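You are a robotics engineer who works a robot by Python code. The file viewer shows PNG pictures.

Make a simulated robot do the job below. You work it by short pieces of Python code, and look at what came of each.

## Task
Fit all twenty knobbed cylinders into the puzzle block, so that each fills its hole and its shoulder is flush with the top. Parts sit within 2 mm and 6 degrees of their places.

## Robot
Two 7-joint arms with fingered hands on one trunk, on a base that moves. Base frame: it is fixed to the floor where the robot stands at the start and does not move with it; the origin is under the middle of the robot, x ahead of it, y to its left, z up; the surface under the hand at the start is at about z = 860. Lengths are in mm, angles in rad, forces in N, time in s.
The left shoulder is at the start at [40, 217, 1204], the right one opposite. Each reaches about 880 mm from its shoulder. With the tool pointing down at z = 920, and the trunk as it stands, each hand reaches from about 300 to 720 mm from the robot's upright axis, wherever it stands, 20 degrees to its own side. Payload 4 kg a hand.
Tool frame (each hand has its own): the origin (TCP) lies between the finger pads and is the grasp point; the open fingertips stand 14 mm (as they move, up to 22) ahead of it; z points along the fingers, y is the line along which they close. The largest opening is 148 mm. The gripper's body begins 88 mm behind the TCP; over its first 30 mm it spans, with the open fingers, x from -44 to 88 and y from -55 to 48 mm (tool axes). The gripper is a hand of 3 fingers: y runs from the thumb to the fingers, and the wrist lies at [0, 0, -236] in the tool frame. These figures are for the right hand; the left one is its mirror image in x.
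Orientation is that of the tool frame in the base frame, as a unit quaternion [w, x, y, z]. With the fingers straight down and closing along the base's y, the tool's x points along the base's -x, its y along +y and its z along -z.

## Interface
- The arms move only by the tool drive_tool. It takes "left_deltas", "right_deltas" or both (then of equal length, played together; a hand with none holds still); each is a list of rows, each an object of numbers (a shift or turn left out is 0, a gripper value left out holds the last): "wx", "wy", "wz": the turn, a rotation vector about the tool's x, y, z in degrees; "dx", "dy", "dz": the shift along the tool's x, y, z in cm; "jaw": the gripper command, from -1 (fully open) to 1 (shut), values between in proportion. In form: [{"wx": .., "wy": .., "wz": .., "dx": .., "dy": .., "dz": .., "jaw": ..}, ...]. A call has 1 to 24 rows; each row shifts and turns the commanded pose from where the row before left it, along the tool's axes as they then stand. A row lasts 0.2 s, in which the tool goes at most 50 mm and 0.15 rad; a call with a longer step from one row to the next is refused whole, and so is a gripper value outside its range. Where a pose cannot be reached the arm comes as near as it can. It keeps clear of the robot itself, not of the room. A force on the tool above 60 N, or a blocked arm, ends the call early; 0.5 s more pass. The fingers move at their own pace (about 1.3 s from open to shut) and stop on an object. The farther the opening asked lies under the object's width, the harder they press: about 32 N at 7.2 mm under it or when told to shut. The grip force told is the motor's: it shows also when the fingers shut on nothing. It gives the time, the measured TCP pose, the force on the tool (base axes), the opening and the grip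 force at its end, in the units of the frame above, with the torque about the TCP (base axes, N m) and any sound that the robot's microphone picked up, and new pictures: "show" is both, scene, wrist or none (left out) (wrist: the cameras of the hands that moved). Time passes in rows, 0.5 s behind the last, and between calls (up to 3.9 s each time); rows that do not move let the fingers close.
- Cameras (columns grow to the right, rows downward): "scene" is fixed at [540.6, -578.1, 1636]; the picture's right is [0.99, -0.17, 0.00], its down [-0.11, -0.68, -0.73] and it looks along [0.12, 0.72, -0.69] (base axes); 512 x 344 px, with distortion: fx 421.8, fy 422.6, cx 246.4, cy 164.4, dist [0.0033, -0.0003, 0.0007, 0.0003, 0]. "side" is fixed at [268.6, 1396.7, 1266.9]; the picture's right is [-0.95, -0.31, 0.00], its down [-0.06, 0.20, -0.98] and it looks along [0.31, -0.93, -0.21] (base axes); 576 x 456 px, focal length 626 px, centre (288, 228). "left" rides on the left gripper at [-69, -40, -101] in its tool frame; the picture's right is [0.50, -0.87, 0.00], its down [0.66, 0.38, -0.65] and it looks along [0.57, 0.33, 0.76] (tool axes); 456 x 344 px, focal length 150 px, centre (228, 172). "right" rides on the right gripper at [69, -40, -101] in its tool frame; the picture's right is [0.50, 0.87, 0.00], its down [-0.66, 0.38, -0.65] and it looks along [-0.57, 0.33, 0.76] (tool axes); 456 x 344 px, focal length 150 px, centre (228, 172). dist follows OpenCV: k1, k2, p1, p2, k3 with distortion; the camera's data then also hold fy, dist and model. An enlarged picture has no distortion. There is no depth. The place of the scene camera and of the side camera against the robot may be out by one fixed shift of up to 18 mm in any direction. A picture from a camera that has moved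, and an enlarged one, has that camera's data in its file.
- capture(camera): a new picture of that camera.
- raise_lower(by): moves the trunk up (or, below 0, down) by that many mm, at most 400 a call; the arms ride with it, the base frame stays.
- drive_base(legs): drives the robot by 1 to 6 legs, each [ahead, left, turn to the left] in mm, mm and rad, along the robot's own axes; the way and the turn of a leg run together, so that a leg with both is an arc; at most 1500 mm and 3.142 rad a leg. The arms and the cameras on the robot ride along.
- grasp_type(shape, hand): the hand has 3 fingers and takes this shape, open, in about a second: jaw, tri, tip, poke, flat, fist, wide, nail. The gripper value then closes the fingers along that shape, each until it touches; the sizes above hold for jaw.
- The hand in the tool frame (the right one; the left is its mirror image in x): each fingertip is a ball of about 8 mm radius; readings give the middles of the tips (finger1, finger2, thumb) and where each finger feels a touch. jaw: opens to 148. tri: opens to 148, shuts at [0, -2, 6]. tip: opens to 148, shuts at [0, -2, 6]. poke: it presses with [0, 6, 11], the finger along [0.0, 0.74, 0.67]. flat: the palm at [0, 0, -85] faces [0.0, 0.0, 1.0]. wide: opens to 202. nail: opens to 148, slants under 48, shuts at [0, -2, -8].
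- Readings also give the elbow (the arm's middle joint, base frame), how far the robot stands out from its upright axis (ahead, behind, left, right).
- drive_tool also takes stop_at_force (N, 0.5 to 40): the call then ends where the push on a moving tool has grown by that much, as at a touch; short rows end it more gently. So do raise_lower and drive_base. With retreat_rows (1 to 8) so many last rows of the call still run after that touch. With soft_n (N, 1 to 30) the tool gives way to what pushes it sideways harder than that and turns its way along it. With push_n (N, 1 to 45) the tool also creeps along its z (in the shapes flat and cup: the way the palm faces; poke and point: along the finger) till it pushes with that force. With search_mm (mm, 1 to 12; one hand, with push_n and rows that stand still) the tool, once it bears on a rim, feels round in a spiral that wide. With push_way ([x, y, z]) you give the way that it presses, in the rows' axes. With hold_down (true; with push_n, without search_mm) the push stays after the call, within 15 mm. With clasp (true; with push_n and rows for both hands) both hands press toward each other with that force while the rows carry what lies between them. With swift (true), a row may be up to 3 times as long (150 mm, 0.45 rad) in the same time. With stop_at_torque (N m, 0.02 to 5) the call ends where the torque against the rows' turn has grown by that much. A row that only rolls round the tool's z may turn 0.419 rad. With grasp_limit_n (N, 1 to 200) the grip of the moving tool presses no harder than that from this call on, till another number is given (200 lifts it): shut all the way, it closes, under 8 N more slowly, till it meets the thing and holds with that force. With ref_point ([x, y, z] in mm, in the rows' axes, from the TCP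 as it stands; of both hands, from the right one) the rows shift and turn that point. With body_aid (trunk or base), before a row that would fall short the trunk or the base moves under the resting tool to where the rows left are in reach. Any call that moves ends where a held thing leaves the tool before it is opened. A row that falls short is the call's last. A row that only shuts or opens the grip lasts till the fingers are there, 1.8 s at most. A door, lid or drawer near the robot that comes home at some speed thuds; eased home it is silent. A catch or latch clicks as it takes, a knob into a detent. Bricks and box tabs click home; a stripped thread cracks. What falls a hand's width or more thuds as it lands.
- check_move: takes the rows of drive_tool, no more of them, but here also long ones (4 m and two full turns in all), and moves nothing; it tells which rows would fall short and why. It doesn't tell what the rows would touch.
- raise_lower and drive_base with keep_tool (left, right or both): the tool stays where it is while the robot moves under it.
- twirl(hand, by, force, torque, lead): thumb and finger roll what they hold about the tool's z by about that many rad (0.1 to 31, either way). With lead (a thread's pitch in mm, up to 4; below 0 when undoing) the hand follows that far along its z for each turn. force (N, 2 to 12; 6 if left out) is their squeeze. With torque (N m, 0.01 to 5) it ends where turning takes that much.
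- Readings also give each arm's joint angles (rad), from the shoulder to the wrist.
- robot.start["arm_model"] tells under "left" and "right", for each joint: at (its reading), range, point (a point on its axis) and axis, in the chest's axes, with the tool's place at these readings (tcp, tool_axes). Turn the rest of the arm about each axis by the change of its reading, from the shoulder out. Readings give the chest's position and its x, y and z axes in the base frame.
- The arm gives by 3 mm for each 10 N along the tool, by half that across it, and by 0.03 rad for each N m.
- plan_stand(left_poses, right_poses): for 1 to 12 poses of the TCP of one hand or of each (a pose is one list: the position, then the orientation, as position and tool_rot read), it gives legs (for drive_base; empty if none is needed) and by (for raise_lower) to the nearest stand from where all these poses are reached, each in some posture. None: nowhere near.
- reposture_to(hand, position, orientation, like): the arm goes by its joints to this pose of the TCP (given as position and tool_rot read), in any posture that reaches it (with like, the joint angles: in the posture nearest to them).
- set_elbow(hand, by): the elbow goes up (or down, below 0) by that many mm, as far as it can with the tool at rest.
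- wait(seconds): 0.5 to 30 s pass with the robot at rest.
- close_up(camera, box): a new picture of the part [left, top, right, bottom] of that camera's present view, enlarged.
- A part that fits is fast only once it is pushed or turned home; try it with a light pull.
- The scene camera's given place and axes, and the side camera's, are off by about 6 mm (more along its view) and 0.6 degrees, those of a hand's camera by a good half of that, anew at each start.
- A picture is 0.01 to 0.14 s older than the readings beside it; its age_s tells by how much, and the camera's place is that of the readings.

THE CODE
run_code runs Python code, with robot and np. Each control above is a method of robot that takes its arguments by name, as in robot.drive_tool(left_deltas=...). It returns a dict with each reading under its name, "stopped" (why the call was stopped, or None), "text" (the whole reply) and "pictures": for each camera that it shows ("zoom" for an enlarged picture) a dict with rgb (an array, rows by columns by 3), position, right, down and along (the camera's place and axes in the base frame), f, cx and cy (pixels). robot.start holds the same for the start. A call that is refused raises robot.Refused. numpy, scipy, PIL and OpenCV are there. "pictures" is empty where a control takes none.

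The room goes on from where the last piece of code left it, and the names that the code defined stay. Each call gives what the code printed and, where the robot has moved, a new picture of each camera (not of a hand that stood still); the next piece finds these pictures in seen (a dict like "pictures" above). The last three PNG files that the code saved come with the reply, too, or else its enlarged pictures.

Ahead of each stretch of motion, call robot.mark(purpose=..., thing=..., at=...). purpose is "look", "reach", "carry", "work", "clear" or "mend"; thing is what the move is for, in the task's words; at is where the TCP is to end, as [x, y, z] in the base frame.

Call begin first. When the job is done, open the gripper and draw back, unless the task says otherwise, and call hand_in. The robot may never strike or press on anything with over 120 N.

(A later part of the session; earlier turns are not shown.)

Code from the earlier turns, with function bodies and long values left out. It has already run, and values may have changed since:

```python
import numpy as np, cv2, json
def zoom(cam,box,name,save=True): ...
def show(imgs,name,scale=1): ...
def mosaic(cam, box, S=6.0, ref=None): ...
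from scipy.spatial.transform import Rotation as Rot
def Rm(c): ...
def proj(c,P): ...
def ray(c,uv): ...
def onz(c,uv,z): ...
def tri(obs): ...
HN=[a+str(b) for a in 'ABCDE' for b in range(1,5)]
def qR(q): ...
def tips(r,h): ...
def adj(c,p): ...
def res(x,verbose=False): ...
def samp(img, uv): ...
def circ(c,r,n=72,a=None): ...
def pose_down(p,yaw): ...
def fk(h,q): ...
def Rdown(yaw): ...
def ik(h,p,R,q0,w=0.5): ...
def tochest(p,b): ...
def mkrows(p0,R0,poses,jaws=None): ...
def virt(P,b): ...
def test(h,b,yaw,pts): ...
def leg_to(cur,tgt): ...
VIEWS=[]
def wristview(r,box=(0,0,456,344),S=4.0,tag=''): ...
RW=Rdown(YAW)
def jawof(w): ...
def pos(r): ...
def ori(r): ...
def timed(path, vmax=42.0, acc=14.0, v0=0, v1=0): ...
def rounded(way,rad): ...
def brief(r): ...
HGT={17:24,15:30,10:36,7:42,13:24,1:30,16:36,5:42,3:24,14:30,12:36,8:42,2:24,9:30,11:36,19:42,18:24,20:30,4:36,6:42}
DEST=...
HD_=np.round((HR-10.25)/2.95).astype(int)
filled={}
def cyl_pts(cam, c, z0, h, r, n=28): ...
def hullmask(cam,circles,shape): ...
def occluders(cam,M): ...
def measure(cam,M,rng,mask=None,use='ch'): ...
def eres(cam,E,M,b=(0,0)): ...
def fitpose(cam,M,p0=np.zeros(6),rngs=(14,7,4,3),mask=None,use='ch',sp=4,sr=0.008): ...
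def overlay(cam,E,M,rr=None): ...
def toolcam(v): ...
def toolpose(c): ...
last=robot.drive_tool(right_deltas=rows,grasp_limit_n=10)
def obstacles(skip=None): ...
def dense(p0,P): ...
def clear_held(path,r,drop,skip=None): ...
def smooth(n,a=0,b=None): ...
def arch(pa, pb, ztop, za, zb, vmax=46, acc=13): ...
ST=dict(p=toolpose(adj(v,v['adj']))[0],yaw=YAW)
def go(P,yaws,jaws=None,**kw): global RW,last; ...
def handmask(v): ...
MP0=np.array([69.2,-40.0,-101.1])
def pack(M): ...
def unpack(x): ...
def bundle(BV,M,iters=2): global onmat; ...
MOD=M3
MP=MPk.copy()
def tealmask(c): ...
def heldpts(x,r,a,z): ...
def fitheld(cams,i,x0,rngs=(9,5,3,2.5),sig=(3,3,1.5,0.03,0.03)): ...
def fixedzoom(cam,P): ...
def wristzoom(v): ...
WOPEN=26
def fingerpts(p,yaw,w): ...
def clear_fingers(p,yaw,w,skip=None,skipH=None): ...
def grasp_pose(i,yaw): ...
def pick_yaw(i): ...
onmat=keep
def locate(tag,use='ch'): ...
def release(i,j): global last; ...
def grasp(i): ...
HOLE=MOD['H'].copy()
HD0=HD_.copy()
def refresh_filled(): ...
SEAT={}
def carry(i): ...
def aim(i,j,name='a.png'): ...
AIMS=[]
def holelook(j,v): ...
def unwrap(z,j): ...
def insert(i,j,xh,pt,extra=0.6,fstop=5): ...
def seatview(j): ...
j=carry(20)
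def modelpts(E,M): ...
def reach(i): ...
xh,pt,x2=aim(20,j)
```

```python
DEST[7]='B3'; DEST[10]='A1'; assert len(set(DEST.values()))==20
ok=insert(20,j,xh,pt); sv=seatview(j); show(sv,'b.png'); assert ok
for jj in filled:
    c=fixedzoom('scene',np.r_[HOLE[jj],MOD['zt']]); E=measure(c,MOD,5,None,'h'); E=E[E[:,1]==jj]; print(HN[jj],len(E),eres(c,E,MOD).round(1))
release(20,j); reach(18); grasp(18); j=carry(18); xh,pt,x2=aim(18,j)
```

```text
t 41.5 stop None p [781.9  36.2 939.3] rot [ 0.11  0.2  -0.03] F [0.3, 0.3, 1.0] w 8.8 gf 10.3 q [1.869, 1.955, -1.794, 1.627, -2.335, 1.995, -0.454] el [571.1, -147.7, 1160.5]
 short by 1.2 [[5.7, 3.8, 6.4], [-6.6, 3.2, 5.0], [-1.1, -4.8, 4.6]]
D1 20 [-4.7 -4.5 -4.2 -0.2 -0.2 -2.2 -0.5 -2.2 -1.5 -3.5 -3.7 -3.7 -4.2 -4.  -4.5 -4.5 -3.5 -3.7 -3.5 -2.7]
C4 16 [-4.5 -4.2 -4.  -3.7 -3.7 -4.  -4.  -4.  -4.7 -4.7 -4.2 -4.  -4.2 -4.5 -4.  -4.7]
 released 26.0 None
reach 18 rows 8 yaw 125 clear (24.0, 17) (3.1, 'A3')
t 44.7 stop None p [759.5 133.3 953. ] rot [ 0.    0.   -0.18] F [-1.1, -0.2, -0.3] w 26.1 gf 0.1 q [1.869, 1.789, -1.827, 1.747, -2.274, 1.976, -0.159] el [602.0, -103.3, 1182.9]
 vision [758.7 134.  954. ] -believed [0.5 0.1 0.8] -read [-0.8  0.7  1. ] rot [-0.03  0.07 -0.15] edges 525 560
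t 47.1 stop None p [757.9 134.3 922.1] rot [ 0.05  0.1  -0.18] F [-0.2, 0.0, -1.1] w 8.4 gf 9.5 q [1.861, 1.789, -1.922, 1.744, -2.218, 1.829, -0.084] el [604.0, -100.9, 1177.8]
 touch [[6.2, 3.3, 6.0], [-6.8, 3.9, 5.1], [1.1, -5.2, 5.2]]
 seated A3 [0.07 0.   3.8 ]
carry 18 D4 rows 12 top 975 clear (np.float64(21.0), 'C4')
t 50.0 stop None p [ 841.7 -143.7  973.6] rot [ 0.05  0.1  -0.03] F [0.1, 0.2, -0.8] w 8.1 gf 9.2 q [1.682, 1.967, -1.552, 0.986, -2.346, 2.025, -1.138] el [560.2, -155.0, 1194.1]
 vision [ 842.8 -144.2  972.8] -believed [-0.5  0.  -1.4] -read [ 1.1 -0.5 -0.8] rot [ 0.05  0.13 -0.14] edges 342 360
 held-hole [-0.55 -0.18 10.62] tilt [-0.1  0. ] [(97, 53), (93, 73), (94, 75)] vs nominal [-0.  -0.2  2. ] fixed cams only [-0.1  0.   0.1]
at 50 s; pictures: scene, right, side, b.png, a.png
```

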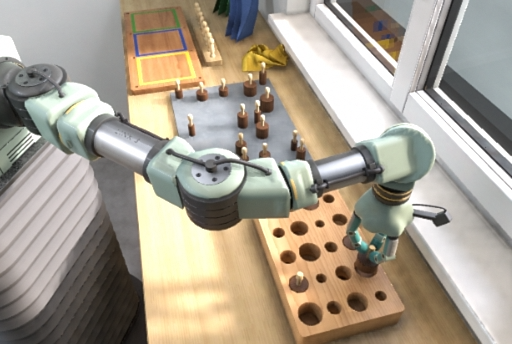

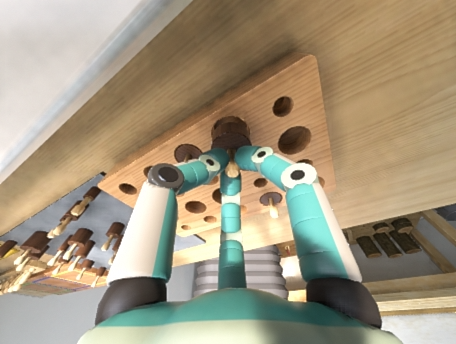

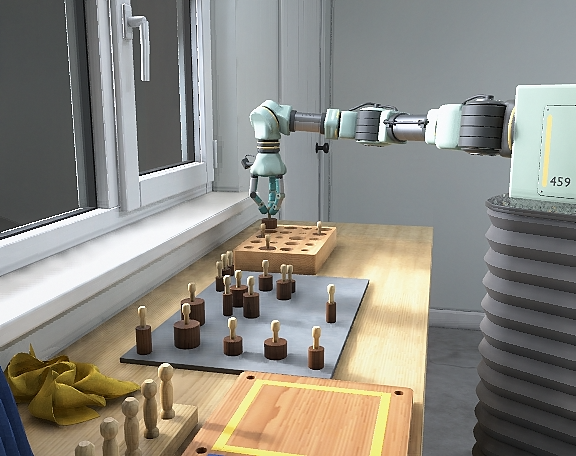

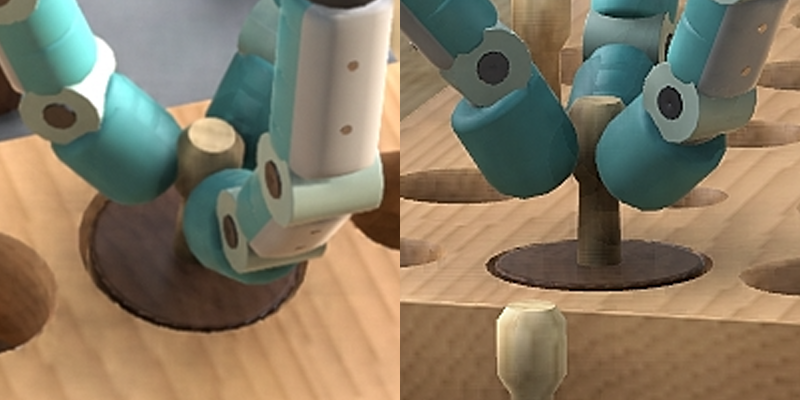

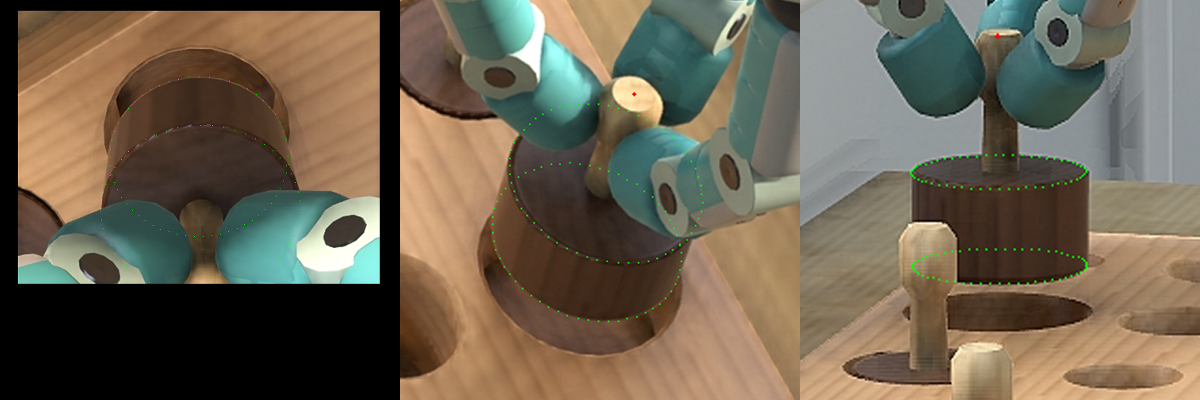

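```python
HD_[:]=HD0; MOD['H']=HOLE.copy()
def refresh_filled(): pass
def reach(i):
    y,c=pick_yaw(i); g=grasp_pose(i,y); hov=g+[0,0,30]
    P=arch(ST['p'],hov,1004,ST['p'][2]+27,max(hov[2]+2,966)); n=len(P); ys=ST['yaw']+(y-ST['yaw'])*smooth(n,3,n-2)
    Q=dense(ST['p'],P); cl=min((clear_fingers(q,yy,WOPEN) for q,yy in zip(Q,np.repeat(ys,8)) if q[2]>ST['p'][2]+22 or np.linalg.norm(q-ST['p'])>40),key=lambda t:t[0])
    print('reach',i,'rows',n,'yaw',round(np.degrees(y)),'clear',c,cl); assert cl[0]>3
    robot.mark(purpose='reach',thing='knobbed cylinder',at=g.tolist())
    go(P,ys); assert last['stopped'] is None
CUR=dict(i=18,j=j,xh=xh,pt=pt,x2=x2)
def step(nxt,n_aim='a.png'):
    # seat the held one, then fetch the next and hold it over its hole
    c=CUR; off=c['xh'][:3]-np.r_[HOLE[c['j']],MOD['zt']]
    assert np.hypot(*off[:2])<5 and 6<off[2]<15 and np.degrees(np.hypot(*c['xh'][3:]))<3 and np.hypot(*(c['x2']-c['xh'])[:2])<1.2,'look first'
    ok=insert(c['i'],c['j'],c['xh'],c['pt']); SV.append(seatview(c['j'])); assert ok,'not seated'
    release(c['i'],c['j'])
    if nxt is None: return
    reach(nxt); grasp(nxt); j=carry(nxt); xh,pt,x2=aim(nxt,j,n_aim); CUR.update(i=nxt,j=j,xh=xh,pt=pt,x2=x2)
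def run(lst):
    global SV
    SV=[]; k=len(AIMS)
    try:
        for n in lst: step(n)
    finally:
        if len(AIMS)>k: show(np.vstack(AIMS[k:]),'a.png',0.8)
        if SV: show(np.hstack(SV),'b.png',0.6)
run([12,14])
```

```text
t 51.8 stop None p [ 842.9 -144.4  940. ] rot [ 0.05  0.1  -0.18] F [0.7, 0.1, 1.6] w 8.1 gf 10.0 q [1.777, 1.969, -1.696, 0.972, -2.293, 1.923, -1.091] el [563.8, -152.6, 1173.9]
 short by 1.5 [[6.8, 3.9, 6.7], [-4.5, 4.5, 6.6], [1.1, -6.1, 4.8]]
 released 25.9 None
reach 12 rows 15 yaw 145 clear (8.2, 13) (6.8, 'D4')
t 56.4 stop None p [661.5 271.3 966.9] rot [ 0.21  0.29 -0.06] F [0.4, -0.1, 0.0] w 25.6 gf 0.1 q [1.71, 1.506, -1.719, 2.005, -2.168, 1.885, 0.07] el [648.2, -12.3, 1211.9]
 vision [660.7 271.5 966.5] -believed [0.4 0.9 1.3] -read [-0.8  0.2 -0.4] rot [ 0.29  0.18 -0.15] edges 410 442
t 58.8 stop None p [659.4 269.6 934.1] rot [ 0.21  0.29 -0.17] F [-0.4, 0.3, -0.1] w 9.8 gf 10.1 q [1.635, 1.506, -1.747, 2.004, -2.155, 1.758, 0.131] el [644.9, -14.1, 1204.0]
 touch [[5.1, 2.8, 6.1], [-4.9, 3.6, 5.1], [0.3, -6.2, 4.7]]
carry 12 D3 rows 16 top 975 clear (np.float64(16.5), 13)
t 62.4 stop None p [ 797.1 -150.2  987.2] rot [ 0.05  0.1  -0.03] F [-0.1, 0.1, 0.2] w 9.8 gf 9.7 q [1.618, 2.124, -1.501, 1.265, -2.316, 2.051, -1.031] el [519.1, -197.5, 1196.4]
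 vision [ 796.6 -149.3  984.9] -believed [-1.  -0.8 -1.2] -read [-0.5  0.9 -2.3] rot [ 0.06 -0.01  0.01] edges 606 645
 held-hole [-0.65 -0.07 10.68] tilt [-0.5  0.2] [(94, 61), (88, 66), (82, 64)] vs nominal [0.4 0.7 1.9] fixed cams only [-0.2 -0.1 -0. ]
t 64.8 stop None p [ 797.7 -147.3  938.3] rot [ 0.1  -0.05 -0.03] F [-0.9, -0.5, 1.8] w 9.8 gf 10.4 q [1.768, 2.129, -1.663, 1.257, -2.334, 1.963, -0.993] el [518.8, -192.1, 1169.6]
 short by -1.8 [[4.8, 3.2, 5.2], [-5.0, 3.7, 4.6], [0.4, -6.2, 5.3]]
 released 27.3 None
reach 14 rows 14 yaw 125 clear (13.5, 13) (8.1, 'D3')
t 69.4 stop None p [716.8 227.5 959.9] rot [0.   0.   0.08] F [0.5, -0.2, -1.1] w 27.5 gf 0.2 q [1.761, 1.6, -1.78, 1.859, -2.185, 1.883, 0.178] el [632.4, -43.6, 1204.5]
 vision [716.3 227.1 959.9] -believed [0.6 0.1 0.7] -read [-0.5 -0.4 -0. ] rot [ 0.03 -0.05  0.05] edges 314 340
t 72.1 stop None p [715.9 226.8 929.2] rot [ 0.    0.   -0.03] F [0.3, -0.6, -0.5] w 11.5 gf 9.8 q [1.702, 1.593, -1.824, 1.85, -2.147, 1.745, 0.243] el [636.3, -40.4, 1202.1]
 touch [[5.5, 3.9, 4.7], [-6.3, 3.1, 5.1], [0.3, -5.6, 5.6]]
carry 14 A2 rows 10 top 965 clear (np.float64(24.0), 'A3')
t 74.9 stop None p [733.3  32.4 980.7] rot [0.   0.   0.08] F [0.3, 0.4, -0.1] w 11.3 gf 10.4 q [1.834, 2.042, -1.641, 1.841, -2.414, 2.192, -0.454] el [546.6, -173.9, 1167.8]
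 vision [734.9  31.8 979.7] -believed [ 0.2 -0.8 -0.4] -read [ 1.6 -0.6 -1. ] rot [ 0.03 -0.08  0.06] edges 743 776
 held-hole [ 1.3  -0.42 10.61] tilt [-0.5 -2.1] [(89, 67), (90, 69), (104, 78)] vs nominal [1.1 0.4 1. ] fixed cams only [-0.3 -0.1 -0.1]
at 75 s; pictures: scene, right, side, a.png, b.png
```

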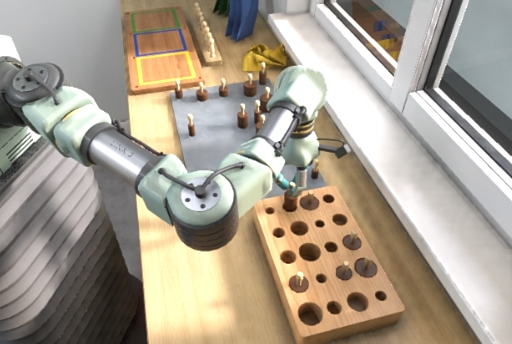

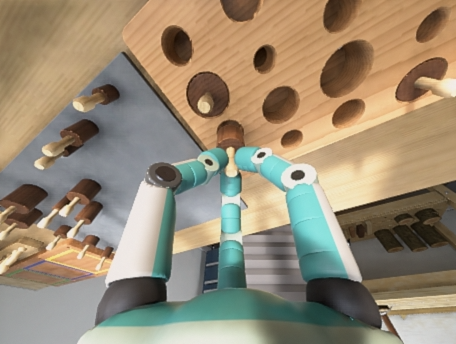

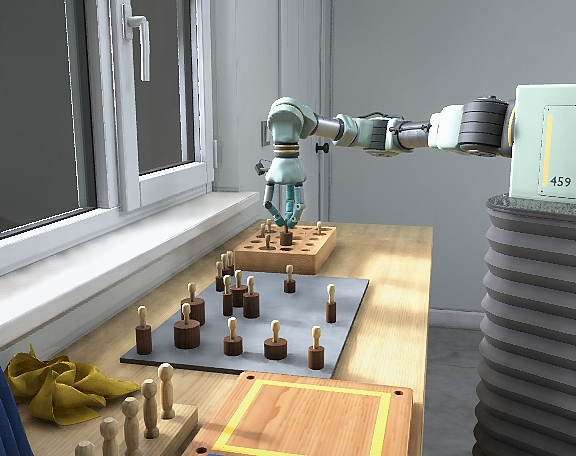

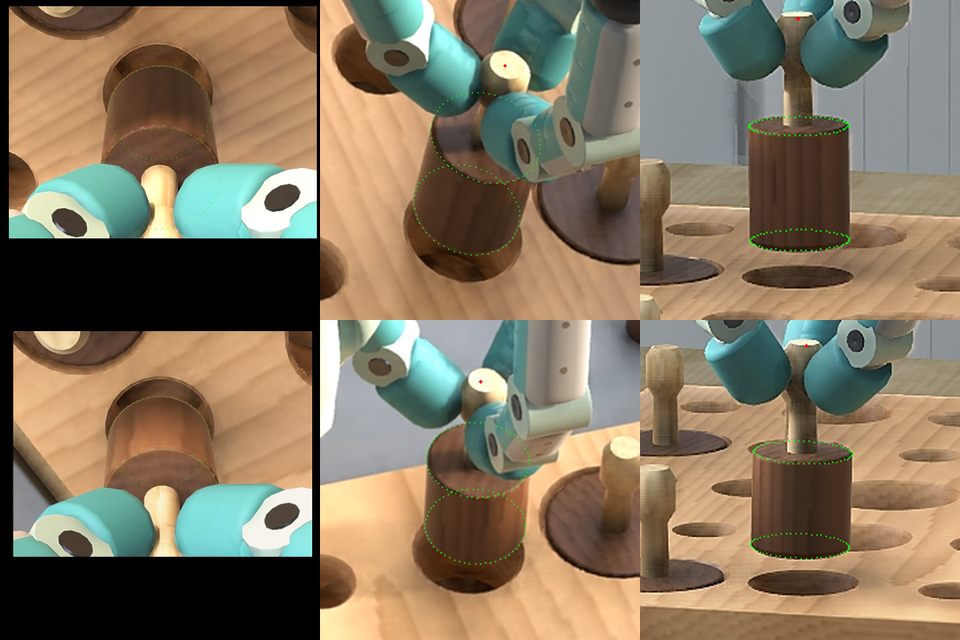

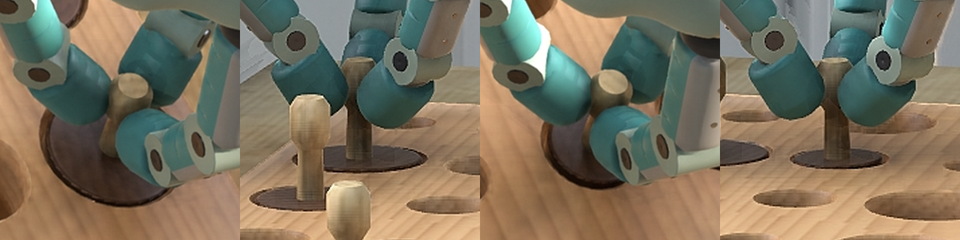

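```python
def insert(i,j,xh,pt,extra=0.5,fstop=5):
    off=xh[:3]-np.r_[HOLE[j],MOD['zt']]; ST['p']=pt.copy(); h=HGT[i]*MOD['hk']
    ax=Rot.from_rotvec([xh[3],xh[4],0]).as_matrix()[:,2]
    a=pt+[-off[0],-off[1],-max(0,off[2]-5)]; b=np.r_[a[:2]-ax[:2]*h*0.4,pt[2]-off[2]-h-extra]
    n=int(np.ceil((a[2]-b[2])/5.0)); P=np.vstack([a,np.linspace(a,b,n+1)[1:]]); z0=pos(last)[2]
    r=go(P,[ST['yaw']]*len(P),stop_at_force=fstop,check=False); short=(pt[2]-b[2])-(z0-pos(r)[2]); print(' short by',round(short,1),r.get('right_touch'))
    return r['stopped'] is None and abs(short)<3.5
run([13,16,11])
```

```text
t 77.1 stop None p [733.7  34.1 939.5] rot [ 0.    0.   -0.03] F [-0.3, 0.3, -0.1] w 11.5 gf 9.7 q [1.911, 2.061, -1.794, 1.841, -2.409, 2.079, -0.394] el [542.2, -169.0, 1149.2]
 short by -0.3 [[4.5, 4.2, 4.9], [-6.0, 3.2, 5.0], [-0.2, -6.2, 5.5]]
 released 26.2 None
reach 13 rows 10 yaw 125 clear (67.5, 11) (9.0, 'A2')
t 81.1 stop None p [662.  228.1 955.2] rot [ 0.    0.   -0.03] F [0.4, -0.5, -0.3] w 25.9 gf 0.0 q [1.937, 1.628, -1.965, 2.065, -2.21, 1.885, 0.358] el [630.2, -52.5, 1198.1]
 vision [662.5 228.1 954.3] -believed [-0.4  1.8  1.1] -read [ 0.5  0.  -0.9] rot [-0.04 -0.02  0.02] edges 274 287
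t 83.8 stop None p [663.  225.4 923.7] rot [ 0.    0.   -0.03] F [1.4, -0.6, 0.2] w 10.1 gf 10.4 q [1.876, 1.628, -2.016, 2.059, -2.194, 1.749, 0.421] el [629.1, -52.6, 1193.1]
 touch [[6.3, 3.0, 5.0], [-5.8, 4.1, 5.1], [-0.1, -4.9, 5.5]]
carry 13 B1 rows 11 top 965 clear (np.float64(34.0), 'A2')
t 86.5 stop None p [694.2 -33.  972.7] rot [ 0.05  0.1  -0.03] F [0.2, 0.2, -1.1] w 10.1 gf 10.2 q [1.754, 2.244, -1.585, 1.943, -2.374, 2.147, -0.529] el [486.0, -219.6, 1167.4]
 vision [694.8 -34.  973. ] -believed [ 0.2 -0.5 -1.2] -read [ 0.6 -1.   0.3] rot [0.04 0.04 0.06] edges 675 722
 held-hole [-0.03  0.05 10.43] tilt [ 0.8 -1.9] [(85, 71), (82, 61), (102, 73)] vs nominal [-0.2  0.6  1.6] fixed cams only [-0.3 -0.4  0.1]
t 88.4 stop None p [694.3 -33.4 939.8] rot [ 0.    0.   -0.03] F [0.0, 0.1, 0.2] w 9.3 gf 9.5 q [1.81, 2.258, -1.705, 1.939, -2.386, 2.054, -0.485] el [480.3, -218.6, 1149.6]
 short by 1.9 [[5.9, 2.8, 5.0], [-5.8, 3.9, 5.7], [0.3, -6.0, 6.6]]
 released 26.8 None
reach 16 rows 11 yaw 125 clear (16.6, 15) (7.1, 'B1')
t 92.6 stop None p [810.1 220.8 966.8] rot [ 0.    0.   -0.03] F [0.3, 0.2, -0.2] w 26.9 gf 0.2 q [1.621, 1.499, -1.634, 1.429, -2.171, 1.888, -0.154] el [646.4, -10.0, 1209.1]
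 vision [811.  222.6 966.2] -believed [0.3 0.9 1. ] -read [ 0.9  1.8 -0.6] rot [-0.02 -0.18  0.06] edges 290 304
t 95.3 stop None p [810.1 220.8 935.6] rot [ 0.    0.   -0.03] F [0.0, 1.0, 0.5] w 9.5 gf 6.8 q [1.548, 1.497, -1.653, 1.428, -2.103, 1.761, -0.094] el [646.2, -11.0, 1204.4]
 touch [[5.9, 3.9, 5.0], [-7.3, 3.4, 5.5], [0.2, -4.9, 4.9]]
carry 16 A4 rows 10 top 965 clear (np.float64(21.6), 15)
t 97.8 stop None p [825.6  39.9 985.9] rot [0.   0.   0.08] F [0.2, -0.1, -0.7] w 9.9 gf 9.5 q [1.902, 1.84, -1.705, 1.412, -2.438, 2.157, -0.663] el [592.5, -115.7, 1182.3]
 vision [825.9  40.  986. ] -believed [-0.3 -1.  -0. ] -read [0.3 0.1 0.1] rot [ 0.01 -0.09  0.08] edges 658 691
 held-hole [-1.41 -0.15 11.01] tilt [ 0.7 -0.8] [(90, 67), (88, 66), (98, 83)] vs nominal [-1.1  0.8  1. ] fixed cams only [-0.   0.   0.1]
t 101.5 stop stopped in row 10 (right hand): the force on the tool changed by as much as was asked; the commanded pose now lies on the row's line, as far along as the tool got p [826.6  40.2 940.2] rot [ 0.    0.   -0.03] F [0.2, 0.3, 0.6] w 10.1 gf 10.3 q [1.967, 1.852, -1.883, 1.398, -2.337, 1.977, -0.569] el [590.7, -118.7, 1168.7]
 short by 1.6 [[4.7, 4.4, 4.3], [-7.0, 3.8, 4.6], [0.1, -4.3, 5.3]]
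Traceback (most recent call last):
  File "code33", line 9, in <module>
    run([13,16,11])
    ~~~^^^^^^^^^^^^
  File "code32", line 24, in run
    for n in lst: step(n)
                  ~~~~^^^
  File "code32", line 16, in step
    ok=insert(c['i'],c['j'],c['xh'],c['pt']); SV.append(seatview(c['j'])); assert ok,'not seated'
                                                                                  ^^
AssertionError: not seated
at 101 s; pictures: scene, right, side, a.png, b.png
```

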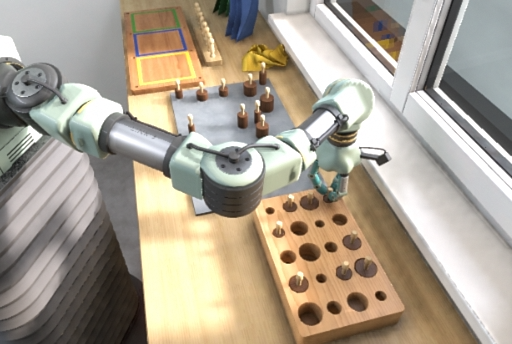

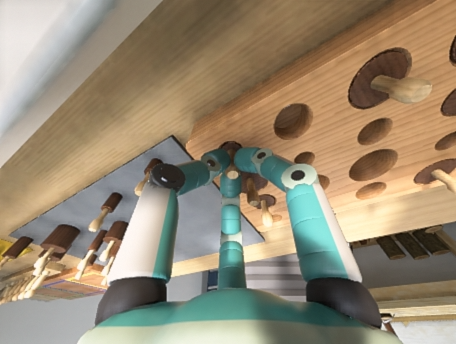

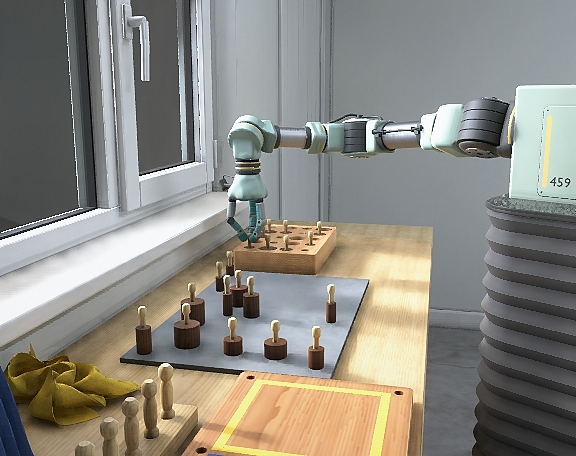

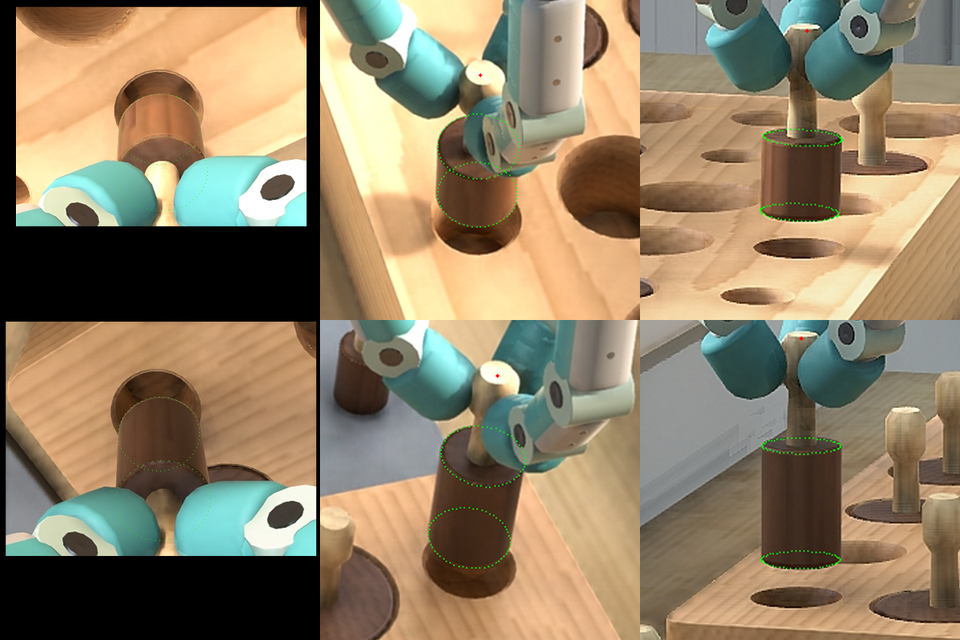

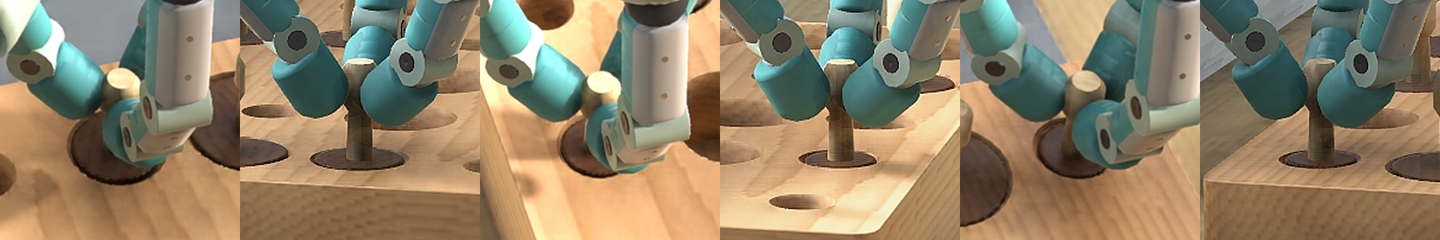

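```python
def insert(i,j,xh,pt,extra=0.3,fstop=5):
    off=xh[:3]-np.r_[HOLE[j],MOD['zt']]; ST['p']=pt.copy(); h=HGT[i]*MOD['hk']
    ax=Rot.from_rotvec([xh[3],xh[4],0]).as_matrix()[:,2]
    a=pt+[-off[0],-off[1],-max(0,off[2]-5)]; b=np.r_[a[:2]-ax[:2]*h*0.4,pt[2]-off[2]-h-extra]
    n=int(np.ceil((a[2]-b[2])/5.0)); P=np.vstack([a,np.linspace(a,b,n+1)[1:]]); z0=pos(last)[2]
    r=go(P,[ST['yaw']]*len(P),stop_at_force=fstop,check=False); short=(pt[2]-b[2])-(z0-pos(r)[2]); print(' short by',round(short,1),r.get('right_touch'))
    if r['stopped'] is not None:
        _,p2=locate('stop'); short=p2[2]-b[2]; print(' short by vision',round(short,1)); return short<2.2
    return abs(short)<3.5
locate('stop'); release(16,CUR['j'])
reach(11); grasp(11); j=carry(11); xh,pt,x2=aim(11,j,'c.png'); CUR.update(i=11,j=j,xh=xh,pt=pt,x2=x2)
run([8,6])
```

```text
vision [827.8  39.9 939.1] -believed [ 0.3 -0.4  0.4] -read [ 1.2 -0.3 -1.1] rot [ 0.05 -0.11  0.04] edges 485 503
 released 26.5 None
reach 11 rows 12 yaw 125 clear (20.1, 8) (8.2, 'A4')
t 105.7 stop None p [728.9 336.9 965.4] rot [ 0.    0.   -0.03] F [-0.8, -0.3, -0.6] w 26.1 gf 0.1 q [1.712, 1.299, -1.765, 1.609, -2.112, 1.824, 0.255] el [658.3, 60.7, 1219.1]
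 vision [729.  337.  965.4] -believed [-1.2  0.9  0.2] -read [ 0.1  0.1 -0. ] rot [-0.01 -0.13  0.  ] edges 208 214
t 108.0 stop None p [730.6 335.6 935.9] rot [ 0.    0.   -0.03] F [-0.5, 0.8, -0.3] w 6.9 gf 9.8 q [1.634, 1.297, -1.761, 1.6, -2.089, 1.726, 0.291] el [658.0, 64.5, 1209.3]
 touch [[5.7, 4.3, 5.5], [-6.2, 2.9, 6.0], [-0.7, -6.5, 6.4]]
carry 11 B2 rows 14 top 975 clear (np.float64(22.5), 'B1')
t 111.3 stop None p [740.  -28.1 985. ] rot [ 0.    0.   -0.03] F [0.1, 0.5, -0.4] w 8.1 gf 7.1 q [1.684, 2.135, -1.522, 1.759, -2.34, 2.133, -0.595] el [517.1, -196.7, 1180.9]
 vision [740.4 -29.3 985.3] -believed [ 0.1 -0.2 -0.7] -read [ 0.4 -1.2  0.3] rot [ 0.03 -0.05  0.04] edges 765 822
 held-hole [ 1.9  -0.92 10.15] tilt [-0.8 -2.1] [(100, 74), (94, 71), (95, 67)] vs nominal [ 1.8 -0.7  0.9] fixed cams only [-0.4 -0.1 -0.2]
t 113.7 stop None p [738.2 -29.9 939.8] rot [0.   0.   0.08] F [1.5, 0.9, 1.9] w 8.6 gf 7.5 q [1.766, 2.154, -1.689, 1.765, -2.328, 1.998, -0.525] el [511.3, -198.6, 1160.6]
 short by 1.0 [[5.9, 3.8, 6.2], [-6.0, 1.8, 6.1], [-0.4, -7.3, 6.2]]
 released 24.8 None
reach 8 rows 14 yaw 135 clear (8.6, 7) (7.7, 'B2')
t 118.1 stop None p [682.6 388.  972.2] rot [ 0.24  0.27 -0.03] F [-0.1, 0.5, -0.1] w 25.4 gf 0.0 q [1.663, 1.183, -1.658, 1.653, -2.142, 1.895, 0.206] el [659.8, 104.3, 1209.0]
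 vision [683.8 388.6 972. ] -believed [0.4 0.  0.9] -read [ 1.2  0.6 -0.2] rot [0.16 0.33 0.13] edges 228 241
t 120.8 stop None p [683.2 389.2 941.5] rot [ 0.24  0.27 -0.03] F [0.1, -1.1, -0.2] w 8.1 gf 7.6 q [1.585, 1.183, -1.649, 1.655, -2.135, 1.808, 0.25] el [661.4, 102.2, 1198.6]
 touch [[5.5, 4.6, 5.6], [-4.8, 5.4, 5.7], [1.1, -3.4, 6.3]]
carry 8 C1 rows 16 top 975 clear (np.float64(20.3), 7)
t 124.5 stop None p [699.9 -96.4 990.3] rot [ 0.1  -0.05 -0.03] F [0.6, -1.0, -0.6] w 8.3 gf 9.9 q [1.67, 2.323, -1.487, 1.817, -2.347, 2.157, -0.74] el [457.6, -233.8, 1181.2]
 vision [700.6 -96.7 990.3] -believed [ 0.2 -1.5 -1.7] -read [ 0.7 -0.3  0. ] rot [0.12 0.02 0.03] edges 785 820
 held-hole [-1.08 -1.77 10.18] tilt [ 0.9 -0.4] [(86, 58), (87, 72), (78, 52)] vs nominal [-1.3 -0.3  1.9] fixed cams only [-0.1 -0.1 -0. ]
t 127.3 stop None p [701.  -95.3 939. ] rot [ 0.1  -0.05 -0.03] F [0.4, 0.0, 0.6] w 8.3 gf 10.2 q [1.798, 2.337, -1.663, 1.815, -2.4, 2.063, -0.698] el [458.5, -230.6, 1149.2]
 short by 0.9 [[7.1, 5.8, 5.4], [-4.5, 5.3, 5.2], [0.2, -4.0, 4.7]]
 released 26.4 None
reach 6 rows 17 yaw 125 clear (34.4, 7) (7.0, 'C1')
t 132.3 stop None p [767.7 457.4 973.3] rot [ 0.    0.   -0.03] F [-0.4, 0.2, -0.3] w 26.5 gf 0.0 q [1.656, 0.915, -1.723, 1.019, -2.066, 1.845, 0.037] el [644.4, 203.2, 1222.7]
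 vision [768. 458. 973.] -believed [0.6 0.5 1.9] -read [ 0.3  0.6 -0.3] rot [ 0.   -0.    0.02] edges 112 115
t 135.1 stop None p [766.7 456.8 941.1] rot [ 0.1  -0.05 -0.03] F [0.1, -0.8, 1.5] w 8.7 gf 7.8 q [1.585, 0.915, -1.698, 1.021, -2.053, 1.772, 0.073] el [647.4, 201.8, 1205.2]
 touch [[5.6, 2.6, 5.8], [-5.6, 2.9, 5.4], [0.3, -6.1, 5.7]]
carry 6 C2 rows 18 top 975 clear (np.float64(19.5), 'C1')
t 139.1 stop None p [745.3 -91.3 990.7] rot [0.05 0.1  0.08] F [-0.3, 0.8, -0.2] w 8.7 gf 10.2 q [1.658, 2.208, -1.492, 1.637, -2.346, 2.133, -0.791] el [494.7, -214.6, 1189.7]
 vision [746.1 -91.5 990.8] -believed [ 0.  -0.5 -1.2] -read [ 0.8 -0.2  0.1] rot [0.13 0.03 0.07] edges 738 794
 held-hole [-0.99 -0.36  9.99] tilt [-0.2  0.1] [(96, 70), (101, 69), (84, 59)] vs nominal [-1.   0.2  1.2] fixed cams only [-0.4 -0.1 -0.1]
at 139 s; pictures: scene, right, side, c.png, a.png, b.png
```

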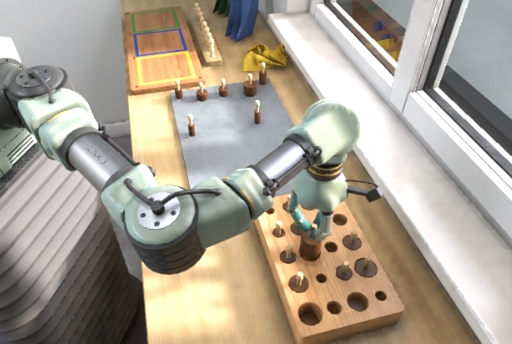

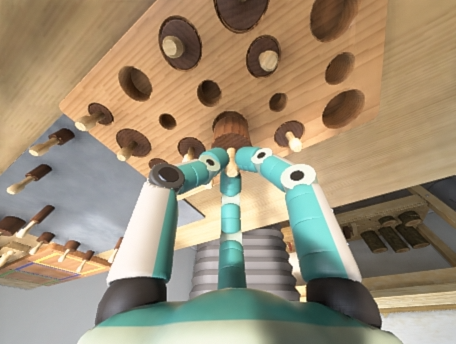

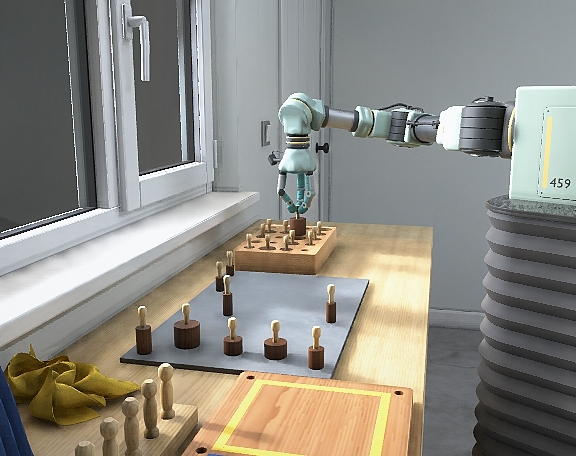

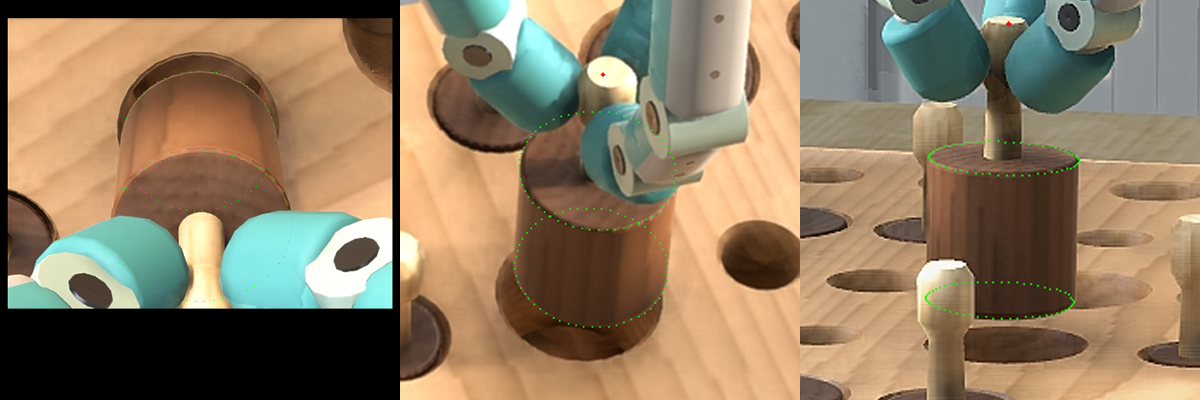

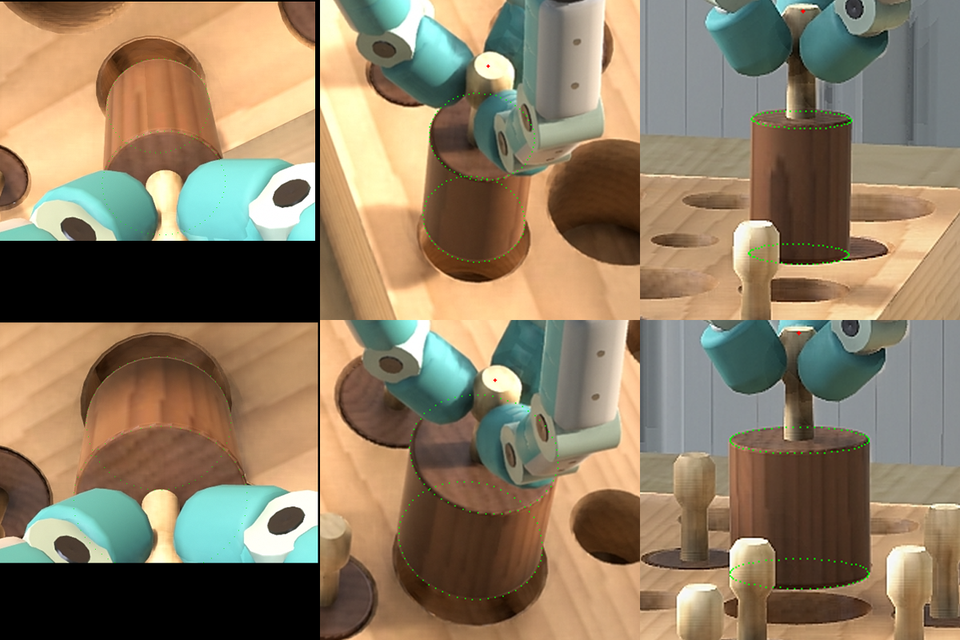

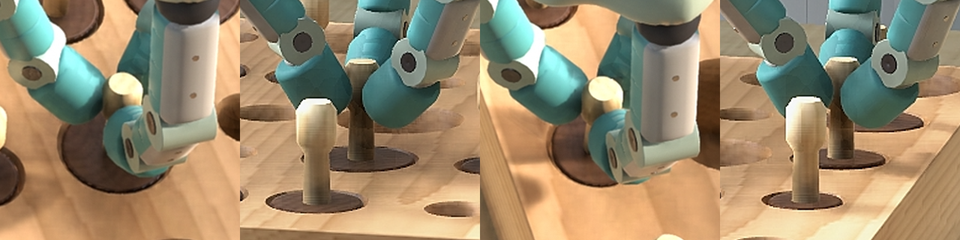

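```python
def locate(tag,use='ch'):
    v=wristview(last,(0,0,456,260),tag=tag)
    Rt=ori(last); p0=np.r_[Rt@(MP-MP0),Rt@np.array([0,-0.002,-0.003])]
    p,E,rr=fitpose(v,MOD,p0=p0,rngs=(14,7,4,3),mask=handmask(v),use=use,sp=1.5,sr=0.002); v['adj']=p; v['onmat']=set(onmat)
    pt,Rt=toolpose(adj(v,p)); good=int((np.abs(rr)<1).sum())
    print(' vision',pt.round(1),'-believed',(pt-ST['p']).round(1),'-read',(pt-pos(last)).round(1),'rot',np.degrees(Rot.from_matrix(Rt@RW.T).as_rotvec()).round(2),'edges',good,len(E))
    assert good>45 and np.linalg.norm(pt-pos(last))<5,'poor fit'
    ST['p']=pt; del v['g']; return v,pt
def handmask(v):
    s=v['f']/149.8; o=np.array([v['cx']-228*s,v['cy']-172*s])
    m=np.zeros(v['rgb'].shape[:2],np.uint8)
    if v['tag'].startswith('hover'): poly=[(100,344),(108,250),(122,162),(150,152),(185,138),(217,138),(217,175),(244,175),(244,138),(290,138),(340,158),(345,200),(372,290),(372,344)]
    else: poly=[(100,344),(112,250),(140,165),(150,152),(185,140),(205,136),(208,116),(256,116),(258,136),(280,140),(330,155),(345,200),(372,290),(372,344)]
    cv2.fillPoly(m,[(np.array(poly)*s+o).astype(np.int32)],1); return m
run([17,15])
```

```text
t 141.7 stop None p [746.3 -91.8 939.7] rot [ 0.15  0.05 -0.03] F [-0.3, 0.1, 1.3] w 8.7 gf 9.3 q [1.784, 2.224, -1.667, 1.635, -2.368, 2.026, -0.742] el [493.7, -213.2, 1155.6]
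 short by 1.1 [[5.6, 3.0, 6.4], [-6.0, 3.3, 5.3], [-0.3, -5.9, 5.9]]
 released 25.5 None
reach 17 rows 11 yaw 125 clear (44.3, 'A4') (8.5, 'C2')
t 146.6 stop None p [828.8 150.6 953.8] rot [ 0.1  -0.05 -0.03] F [-0.7, -0.5, 0.2] w 25.5 gf 0.1 q [1.653, 1.621, -1.681, 1.393, -2.162, 1.866, -0.3] el [629.8, -51.4, 1199.1]
 vision [829.5 152.  953.7] -believed [ 0.2 -0.1  0.5] -read [ 0.7  1.4 -0.1] rot [ 0.08 -0.08  0.  ] edges 403 416
t 149.1 stop None p [828.4 151.3 923.5] rot [ 0.    0.   -0.03] F [-0.2, -0.9, 0.1] w 8.9 gf 9.9 q [1.6, 1.614, -1.733, 1.388, -2.073, 1.723, -0.234] el [631.7, -51.1, 1199.4]
 touch [[5.3, 3.1, 5.4], [-6.0, 3.8, 4.8], [0.2, -6.2, 5.7]]
carry 17 D2 rows 12 top 965 clear (np.float64(18.7), 'C2')
t 152.0 stop None p [ 751.9 -152.   975.9] rot [ 0.1  -0.05 -0.03] F [-0.2, -0.8, -0.7] w 9.0 gf 9.9 q [1.738, 2.255, -1.539, 1.482, -2.423, 2.131, -0.997] el [481.8, -220.0, 1171.7]
 vision [ 752.1 -152.3  973.9] -believed [ 0.2  0.4 -0.2] -read [ 0.2 -0.3 -2. ] rot [ 0.14 -0.03  0.02] edges 641 694
 held-hole [ 1.04  1.48 11.11] tilt [-0.2 -1.4] [(88, 78), (75, 56), (75, 65)] vs nominal [0.8 1.1 1.3] fixed cams only [-0.1 -0.2  0.1]
t 154.5 stop None p [ 750.7 -154.6  938.3] rot [ 0.1  -0.05 -0.03] F [0.2, -0.2, 2.1] w 9.6 gf 10.2 q [1.812, 2.272, -1.644, 1.478, -2.421, 2.047, -0.962] el [478.6, -220.0, 1153.5]
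 short by -2.3 [[4.9, 2.2, 5.8], [-5.8, 3.6, 5.5], [0.4, -6.1, 5.2]]
 released 26.3 None
reach 15 rows 14 yaw 125 clear (97.9, 7) (8.5, 'D2')
t 159.3 stop None p [801.8 263.3 958.9] rot [ 0.    0.   -0.03] F [-0.4, -0.1, -0.7] w 26.4 gf 0.0 q [1.77, 1.408, -1.841, 1.412, -2.094, 1.81, -0.049] el [653.8, 23.0, 1215.9]
 vision [802.2 263.7 958.2] -believed [-1.1  0.1 -1. ] -read [ 0.4  0.4 -0.7] rot [ 0.12 -0.   -0.01] edges 119 120
t 161.9 stop None p [802.8 263.  930.8] rot [ 0.1  -0.05 -0.03] F [-0.1, -0.7, -0.5] w 10.3 gf 10.4 q [1.691, 1.4, -1.843, 1.396, -2.042, 1.703, -0.009] el [651.9, 25.7, 1207.6]
 touch [[6.6, 3.2, 5.1], [-6.5, 3.9, 5.0], [0.3, -4.7, 5.7]]
carry 15 E4 rows 16 top 965 clear (np.float64(16.4), 'D4')
t 165.6 stop None p [ 847.6 -207.2  980.3] rot [ 0.05  0.1  -0.03] F [-0.5, -0.2, 0.9] w 10.4 gf 9.7 q [1.627, 1.911, -1.494, 0.646, -2.344, 2.002, -1.41] el [572.5, -141.4, 1204.9]
 vision [ 849.  -207.2  979.4] -believed [-0.1 -1.2 -0.7] -read [ 1.4 -0.  -0.9] rot [ 0.15 -0.02  0.03] edges 229 233
 held-hole [ 0.05 -1.61 10.1 ] tilt [-0.1 -0.5] [(96, 76), (89, 59), (57, 45)] vs nominal [ 0.1 -0.4  0.8] fixed cams only [-0.5 -0.5  0.2]
at 166 s; pictures: scene, right, side, a.png, b.png
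```

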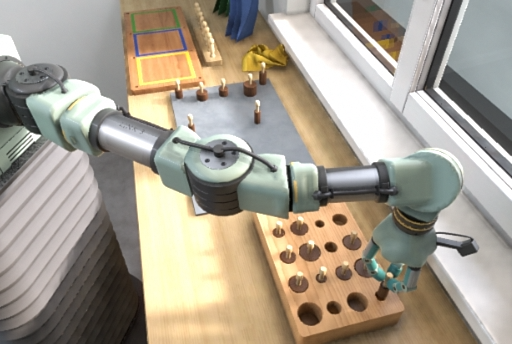

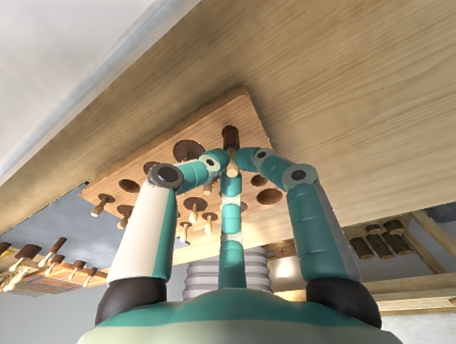

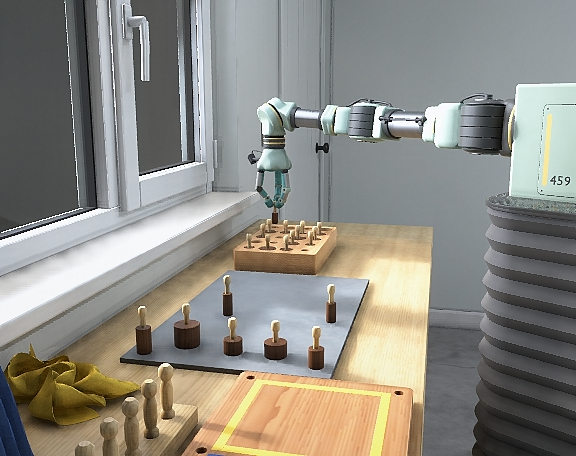

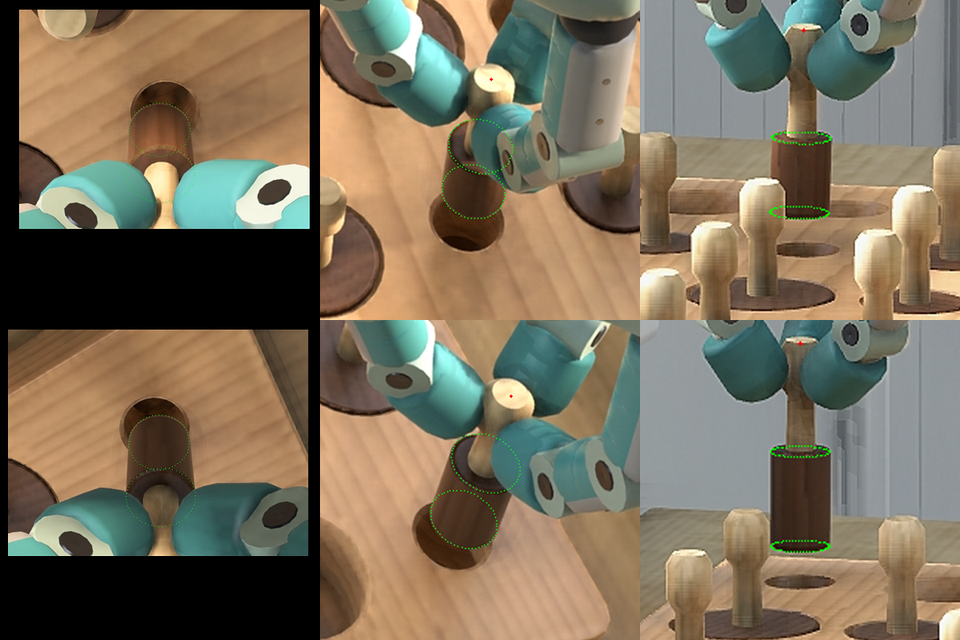

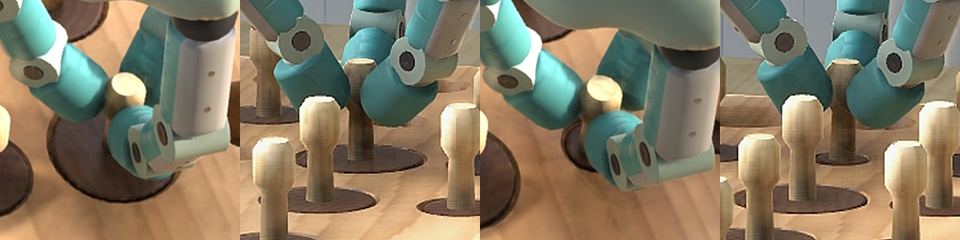

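```python
run([7,10])
```

```text
t 167.8 stop None p [ 848.8 -204.7  939.9] rot [ 0.    0.   -0.03] F [-0.4, -0.7, 1.7] w 10.7 gf 9.9 q [1.782, 1.916, -1.688, 0.648, -2.285, 1.899, -1.353] el [576.7, -140.4, 1180.9]
 short by -0.2 [[5.7, 2.6, 5.0], [-6.2, 4.2, 4.4], [0.0, -5.5, 5.4]]
 released 27.1 None
reach 7 rows 18 yaw 125 clear (111.1, 4) (8.4, 'E4')
t 173.8 stop None p [729.5 396.8 973.6] rot [ 0.1  -0.05 -0.03] F [-0.4, 0.5, -0.1] w 27.1 gf 0.1 q [1.663, 1.138, -1.686, 1.447, -2.124, 1.866, 0.234] el [658.6, 121.4, 1217.2]
 vision [728.8 397.6 972.1] -believed [1.5 1.2 1. ] -read [-0.7  0.8 -1.5] rot [ 0.12 -0.06  0.01] edges 124 124
t 176.7 stop None p [726.8 395.4 942.7] rot [ 0.1  -0.05 -0.03] F [-1.0, -0.4, 0.3] w 8.5 gf 7.1 q [1.587, 1.141, -1.672, 1.456, -2.112, 1.785, 0.279] el [659.0, 121.2, 1206.3]
 touch [[5.6, 2.6, 6.0], [-4.1, 3.6, 6.6], [-0.2, -6.2, 5.9]]
carry 7 B3 rows 15 top 965 clear (np.float64(16.4), 'A3')
t 180.2 stop None p [784.3 -24.9 991.8] rot [ 0.05  0.1  -0.03] F [-0.5, 0.0, 0.3] w 8.8 gf 9.2 q [1.684, 2.03, -1.532, 1.559, -2.346, 2.114, -0.681] el [542.9, -170.7, 1191.7]
 vision [785.  -26.1 991.9] -believed [-1.2 -1.1 -0.2] -read [ 0.7 -1.2  0.1] rot [0.09 0.04 0.05] edges 622 654
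 held-hole [ 0.22 -2.98 10.55] tilt [-1.2 -1.3] [(99, 81), (92, 70), (104, 74)] vs nominal [ 1.4 -1.9  0.7] fixed cams only [-0.5 -0.3 -0. ]
t 182.9 stop None p [784.3 -23.4 940.7] rot [ 0.1  -0.05 -0.03] F [0.1, -0.8, 1.2] w 8.8 gf 9.3 q [1.817, 2.042, -1.74, 1.557, -2.328, 1.974, -0.606] el [542.2, -172.1, 1167.7]
 short by 1.5 [[6.0, 2.8, 4.5], [-5.7, 3.4, 6.1], [-0.1, -5.6, 5.9]]
 released 25.1 None
reach 10 rows 15 yaw 125 clear (133.3, 2) (7.4, 'B3')
t 187.5 stop None p [536.5 372.  966.4] rot [ 0.1  -0.05 -0.03] F [-0.3, 0.2, 0.5] w 25.7 gf 0.1 q [1.698, 1.141, -1.733, 2.157, -2.126, 1.812, 0.963] el [660.2, 117.5, 1223.7]
 vision [537.2 372.8 967.2] -believed [0.2 0.6 2.1] -read [0.7 0.8 0.8] rot [0.1  0.02 0.04] edges 149 155
t 190.0 stop None p [537.4 372.3 935.9] rot [ 0.1  -0.05 -0.03] F [0.0, 0.2, 0.5] w 10.1 gf 10.0 q [1.653, 1.138, -1.785, 2.157, -2.15, 1.721, 1.014] el [658.8, 121.2, 1210.2]
 touch [[6.9, 5.3, 4.9], [-4.6, 4.3, 5.5], [1.4, -5.1, 4.6]]
carry 10 A1 rows 14 top 965 clear (np.float64(29.9), 'A2')
t 193.4 stop None p [687.   28.8 985.2] rot [ 0.    0.   -0.03] F [-0.5, 0.9, 0.2] w 9.7 gf 10.0 q [1.763, 2.128, -1.59, 2.025, -2.353, 2.164, -0.337] el [520.9, -192.7, 1175.8]
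 vision [689.   27.8 984.6] -believed [ 0.2 -0.5 -1.5] -read [ 2.  -1.  -0.6] rot [ 0.11 -0.04  0.04] edges 427 446
 held-hole [ 1.15 -0.88  9.83] tilt [ 0.4 -1.7] [(94, 83), (76, 58), (96, 63)] vs nominal [ 1.  -0.4  1.3] fixed cams only [-0.3 -0.  -0.1]
at 193 s; pictures: scene, right, side, a.png, b.png
```

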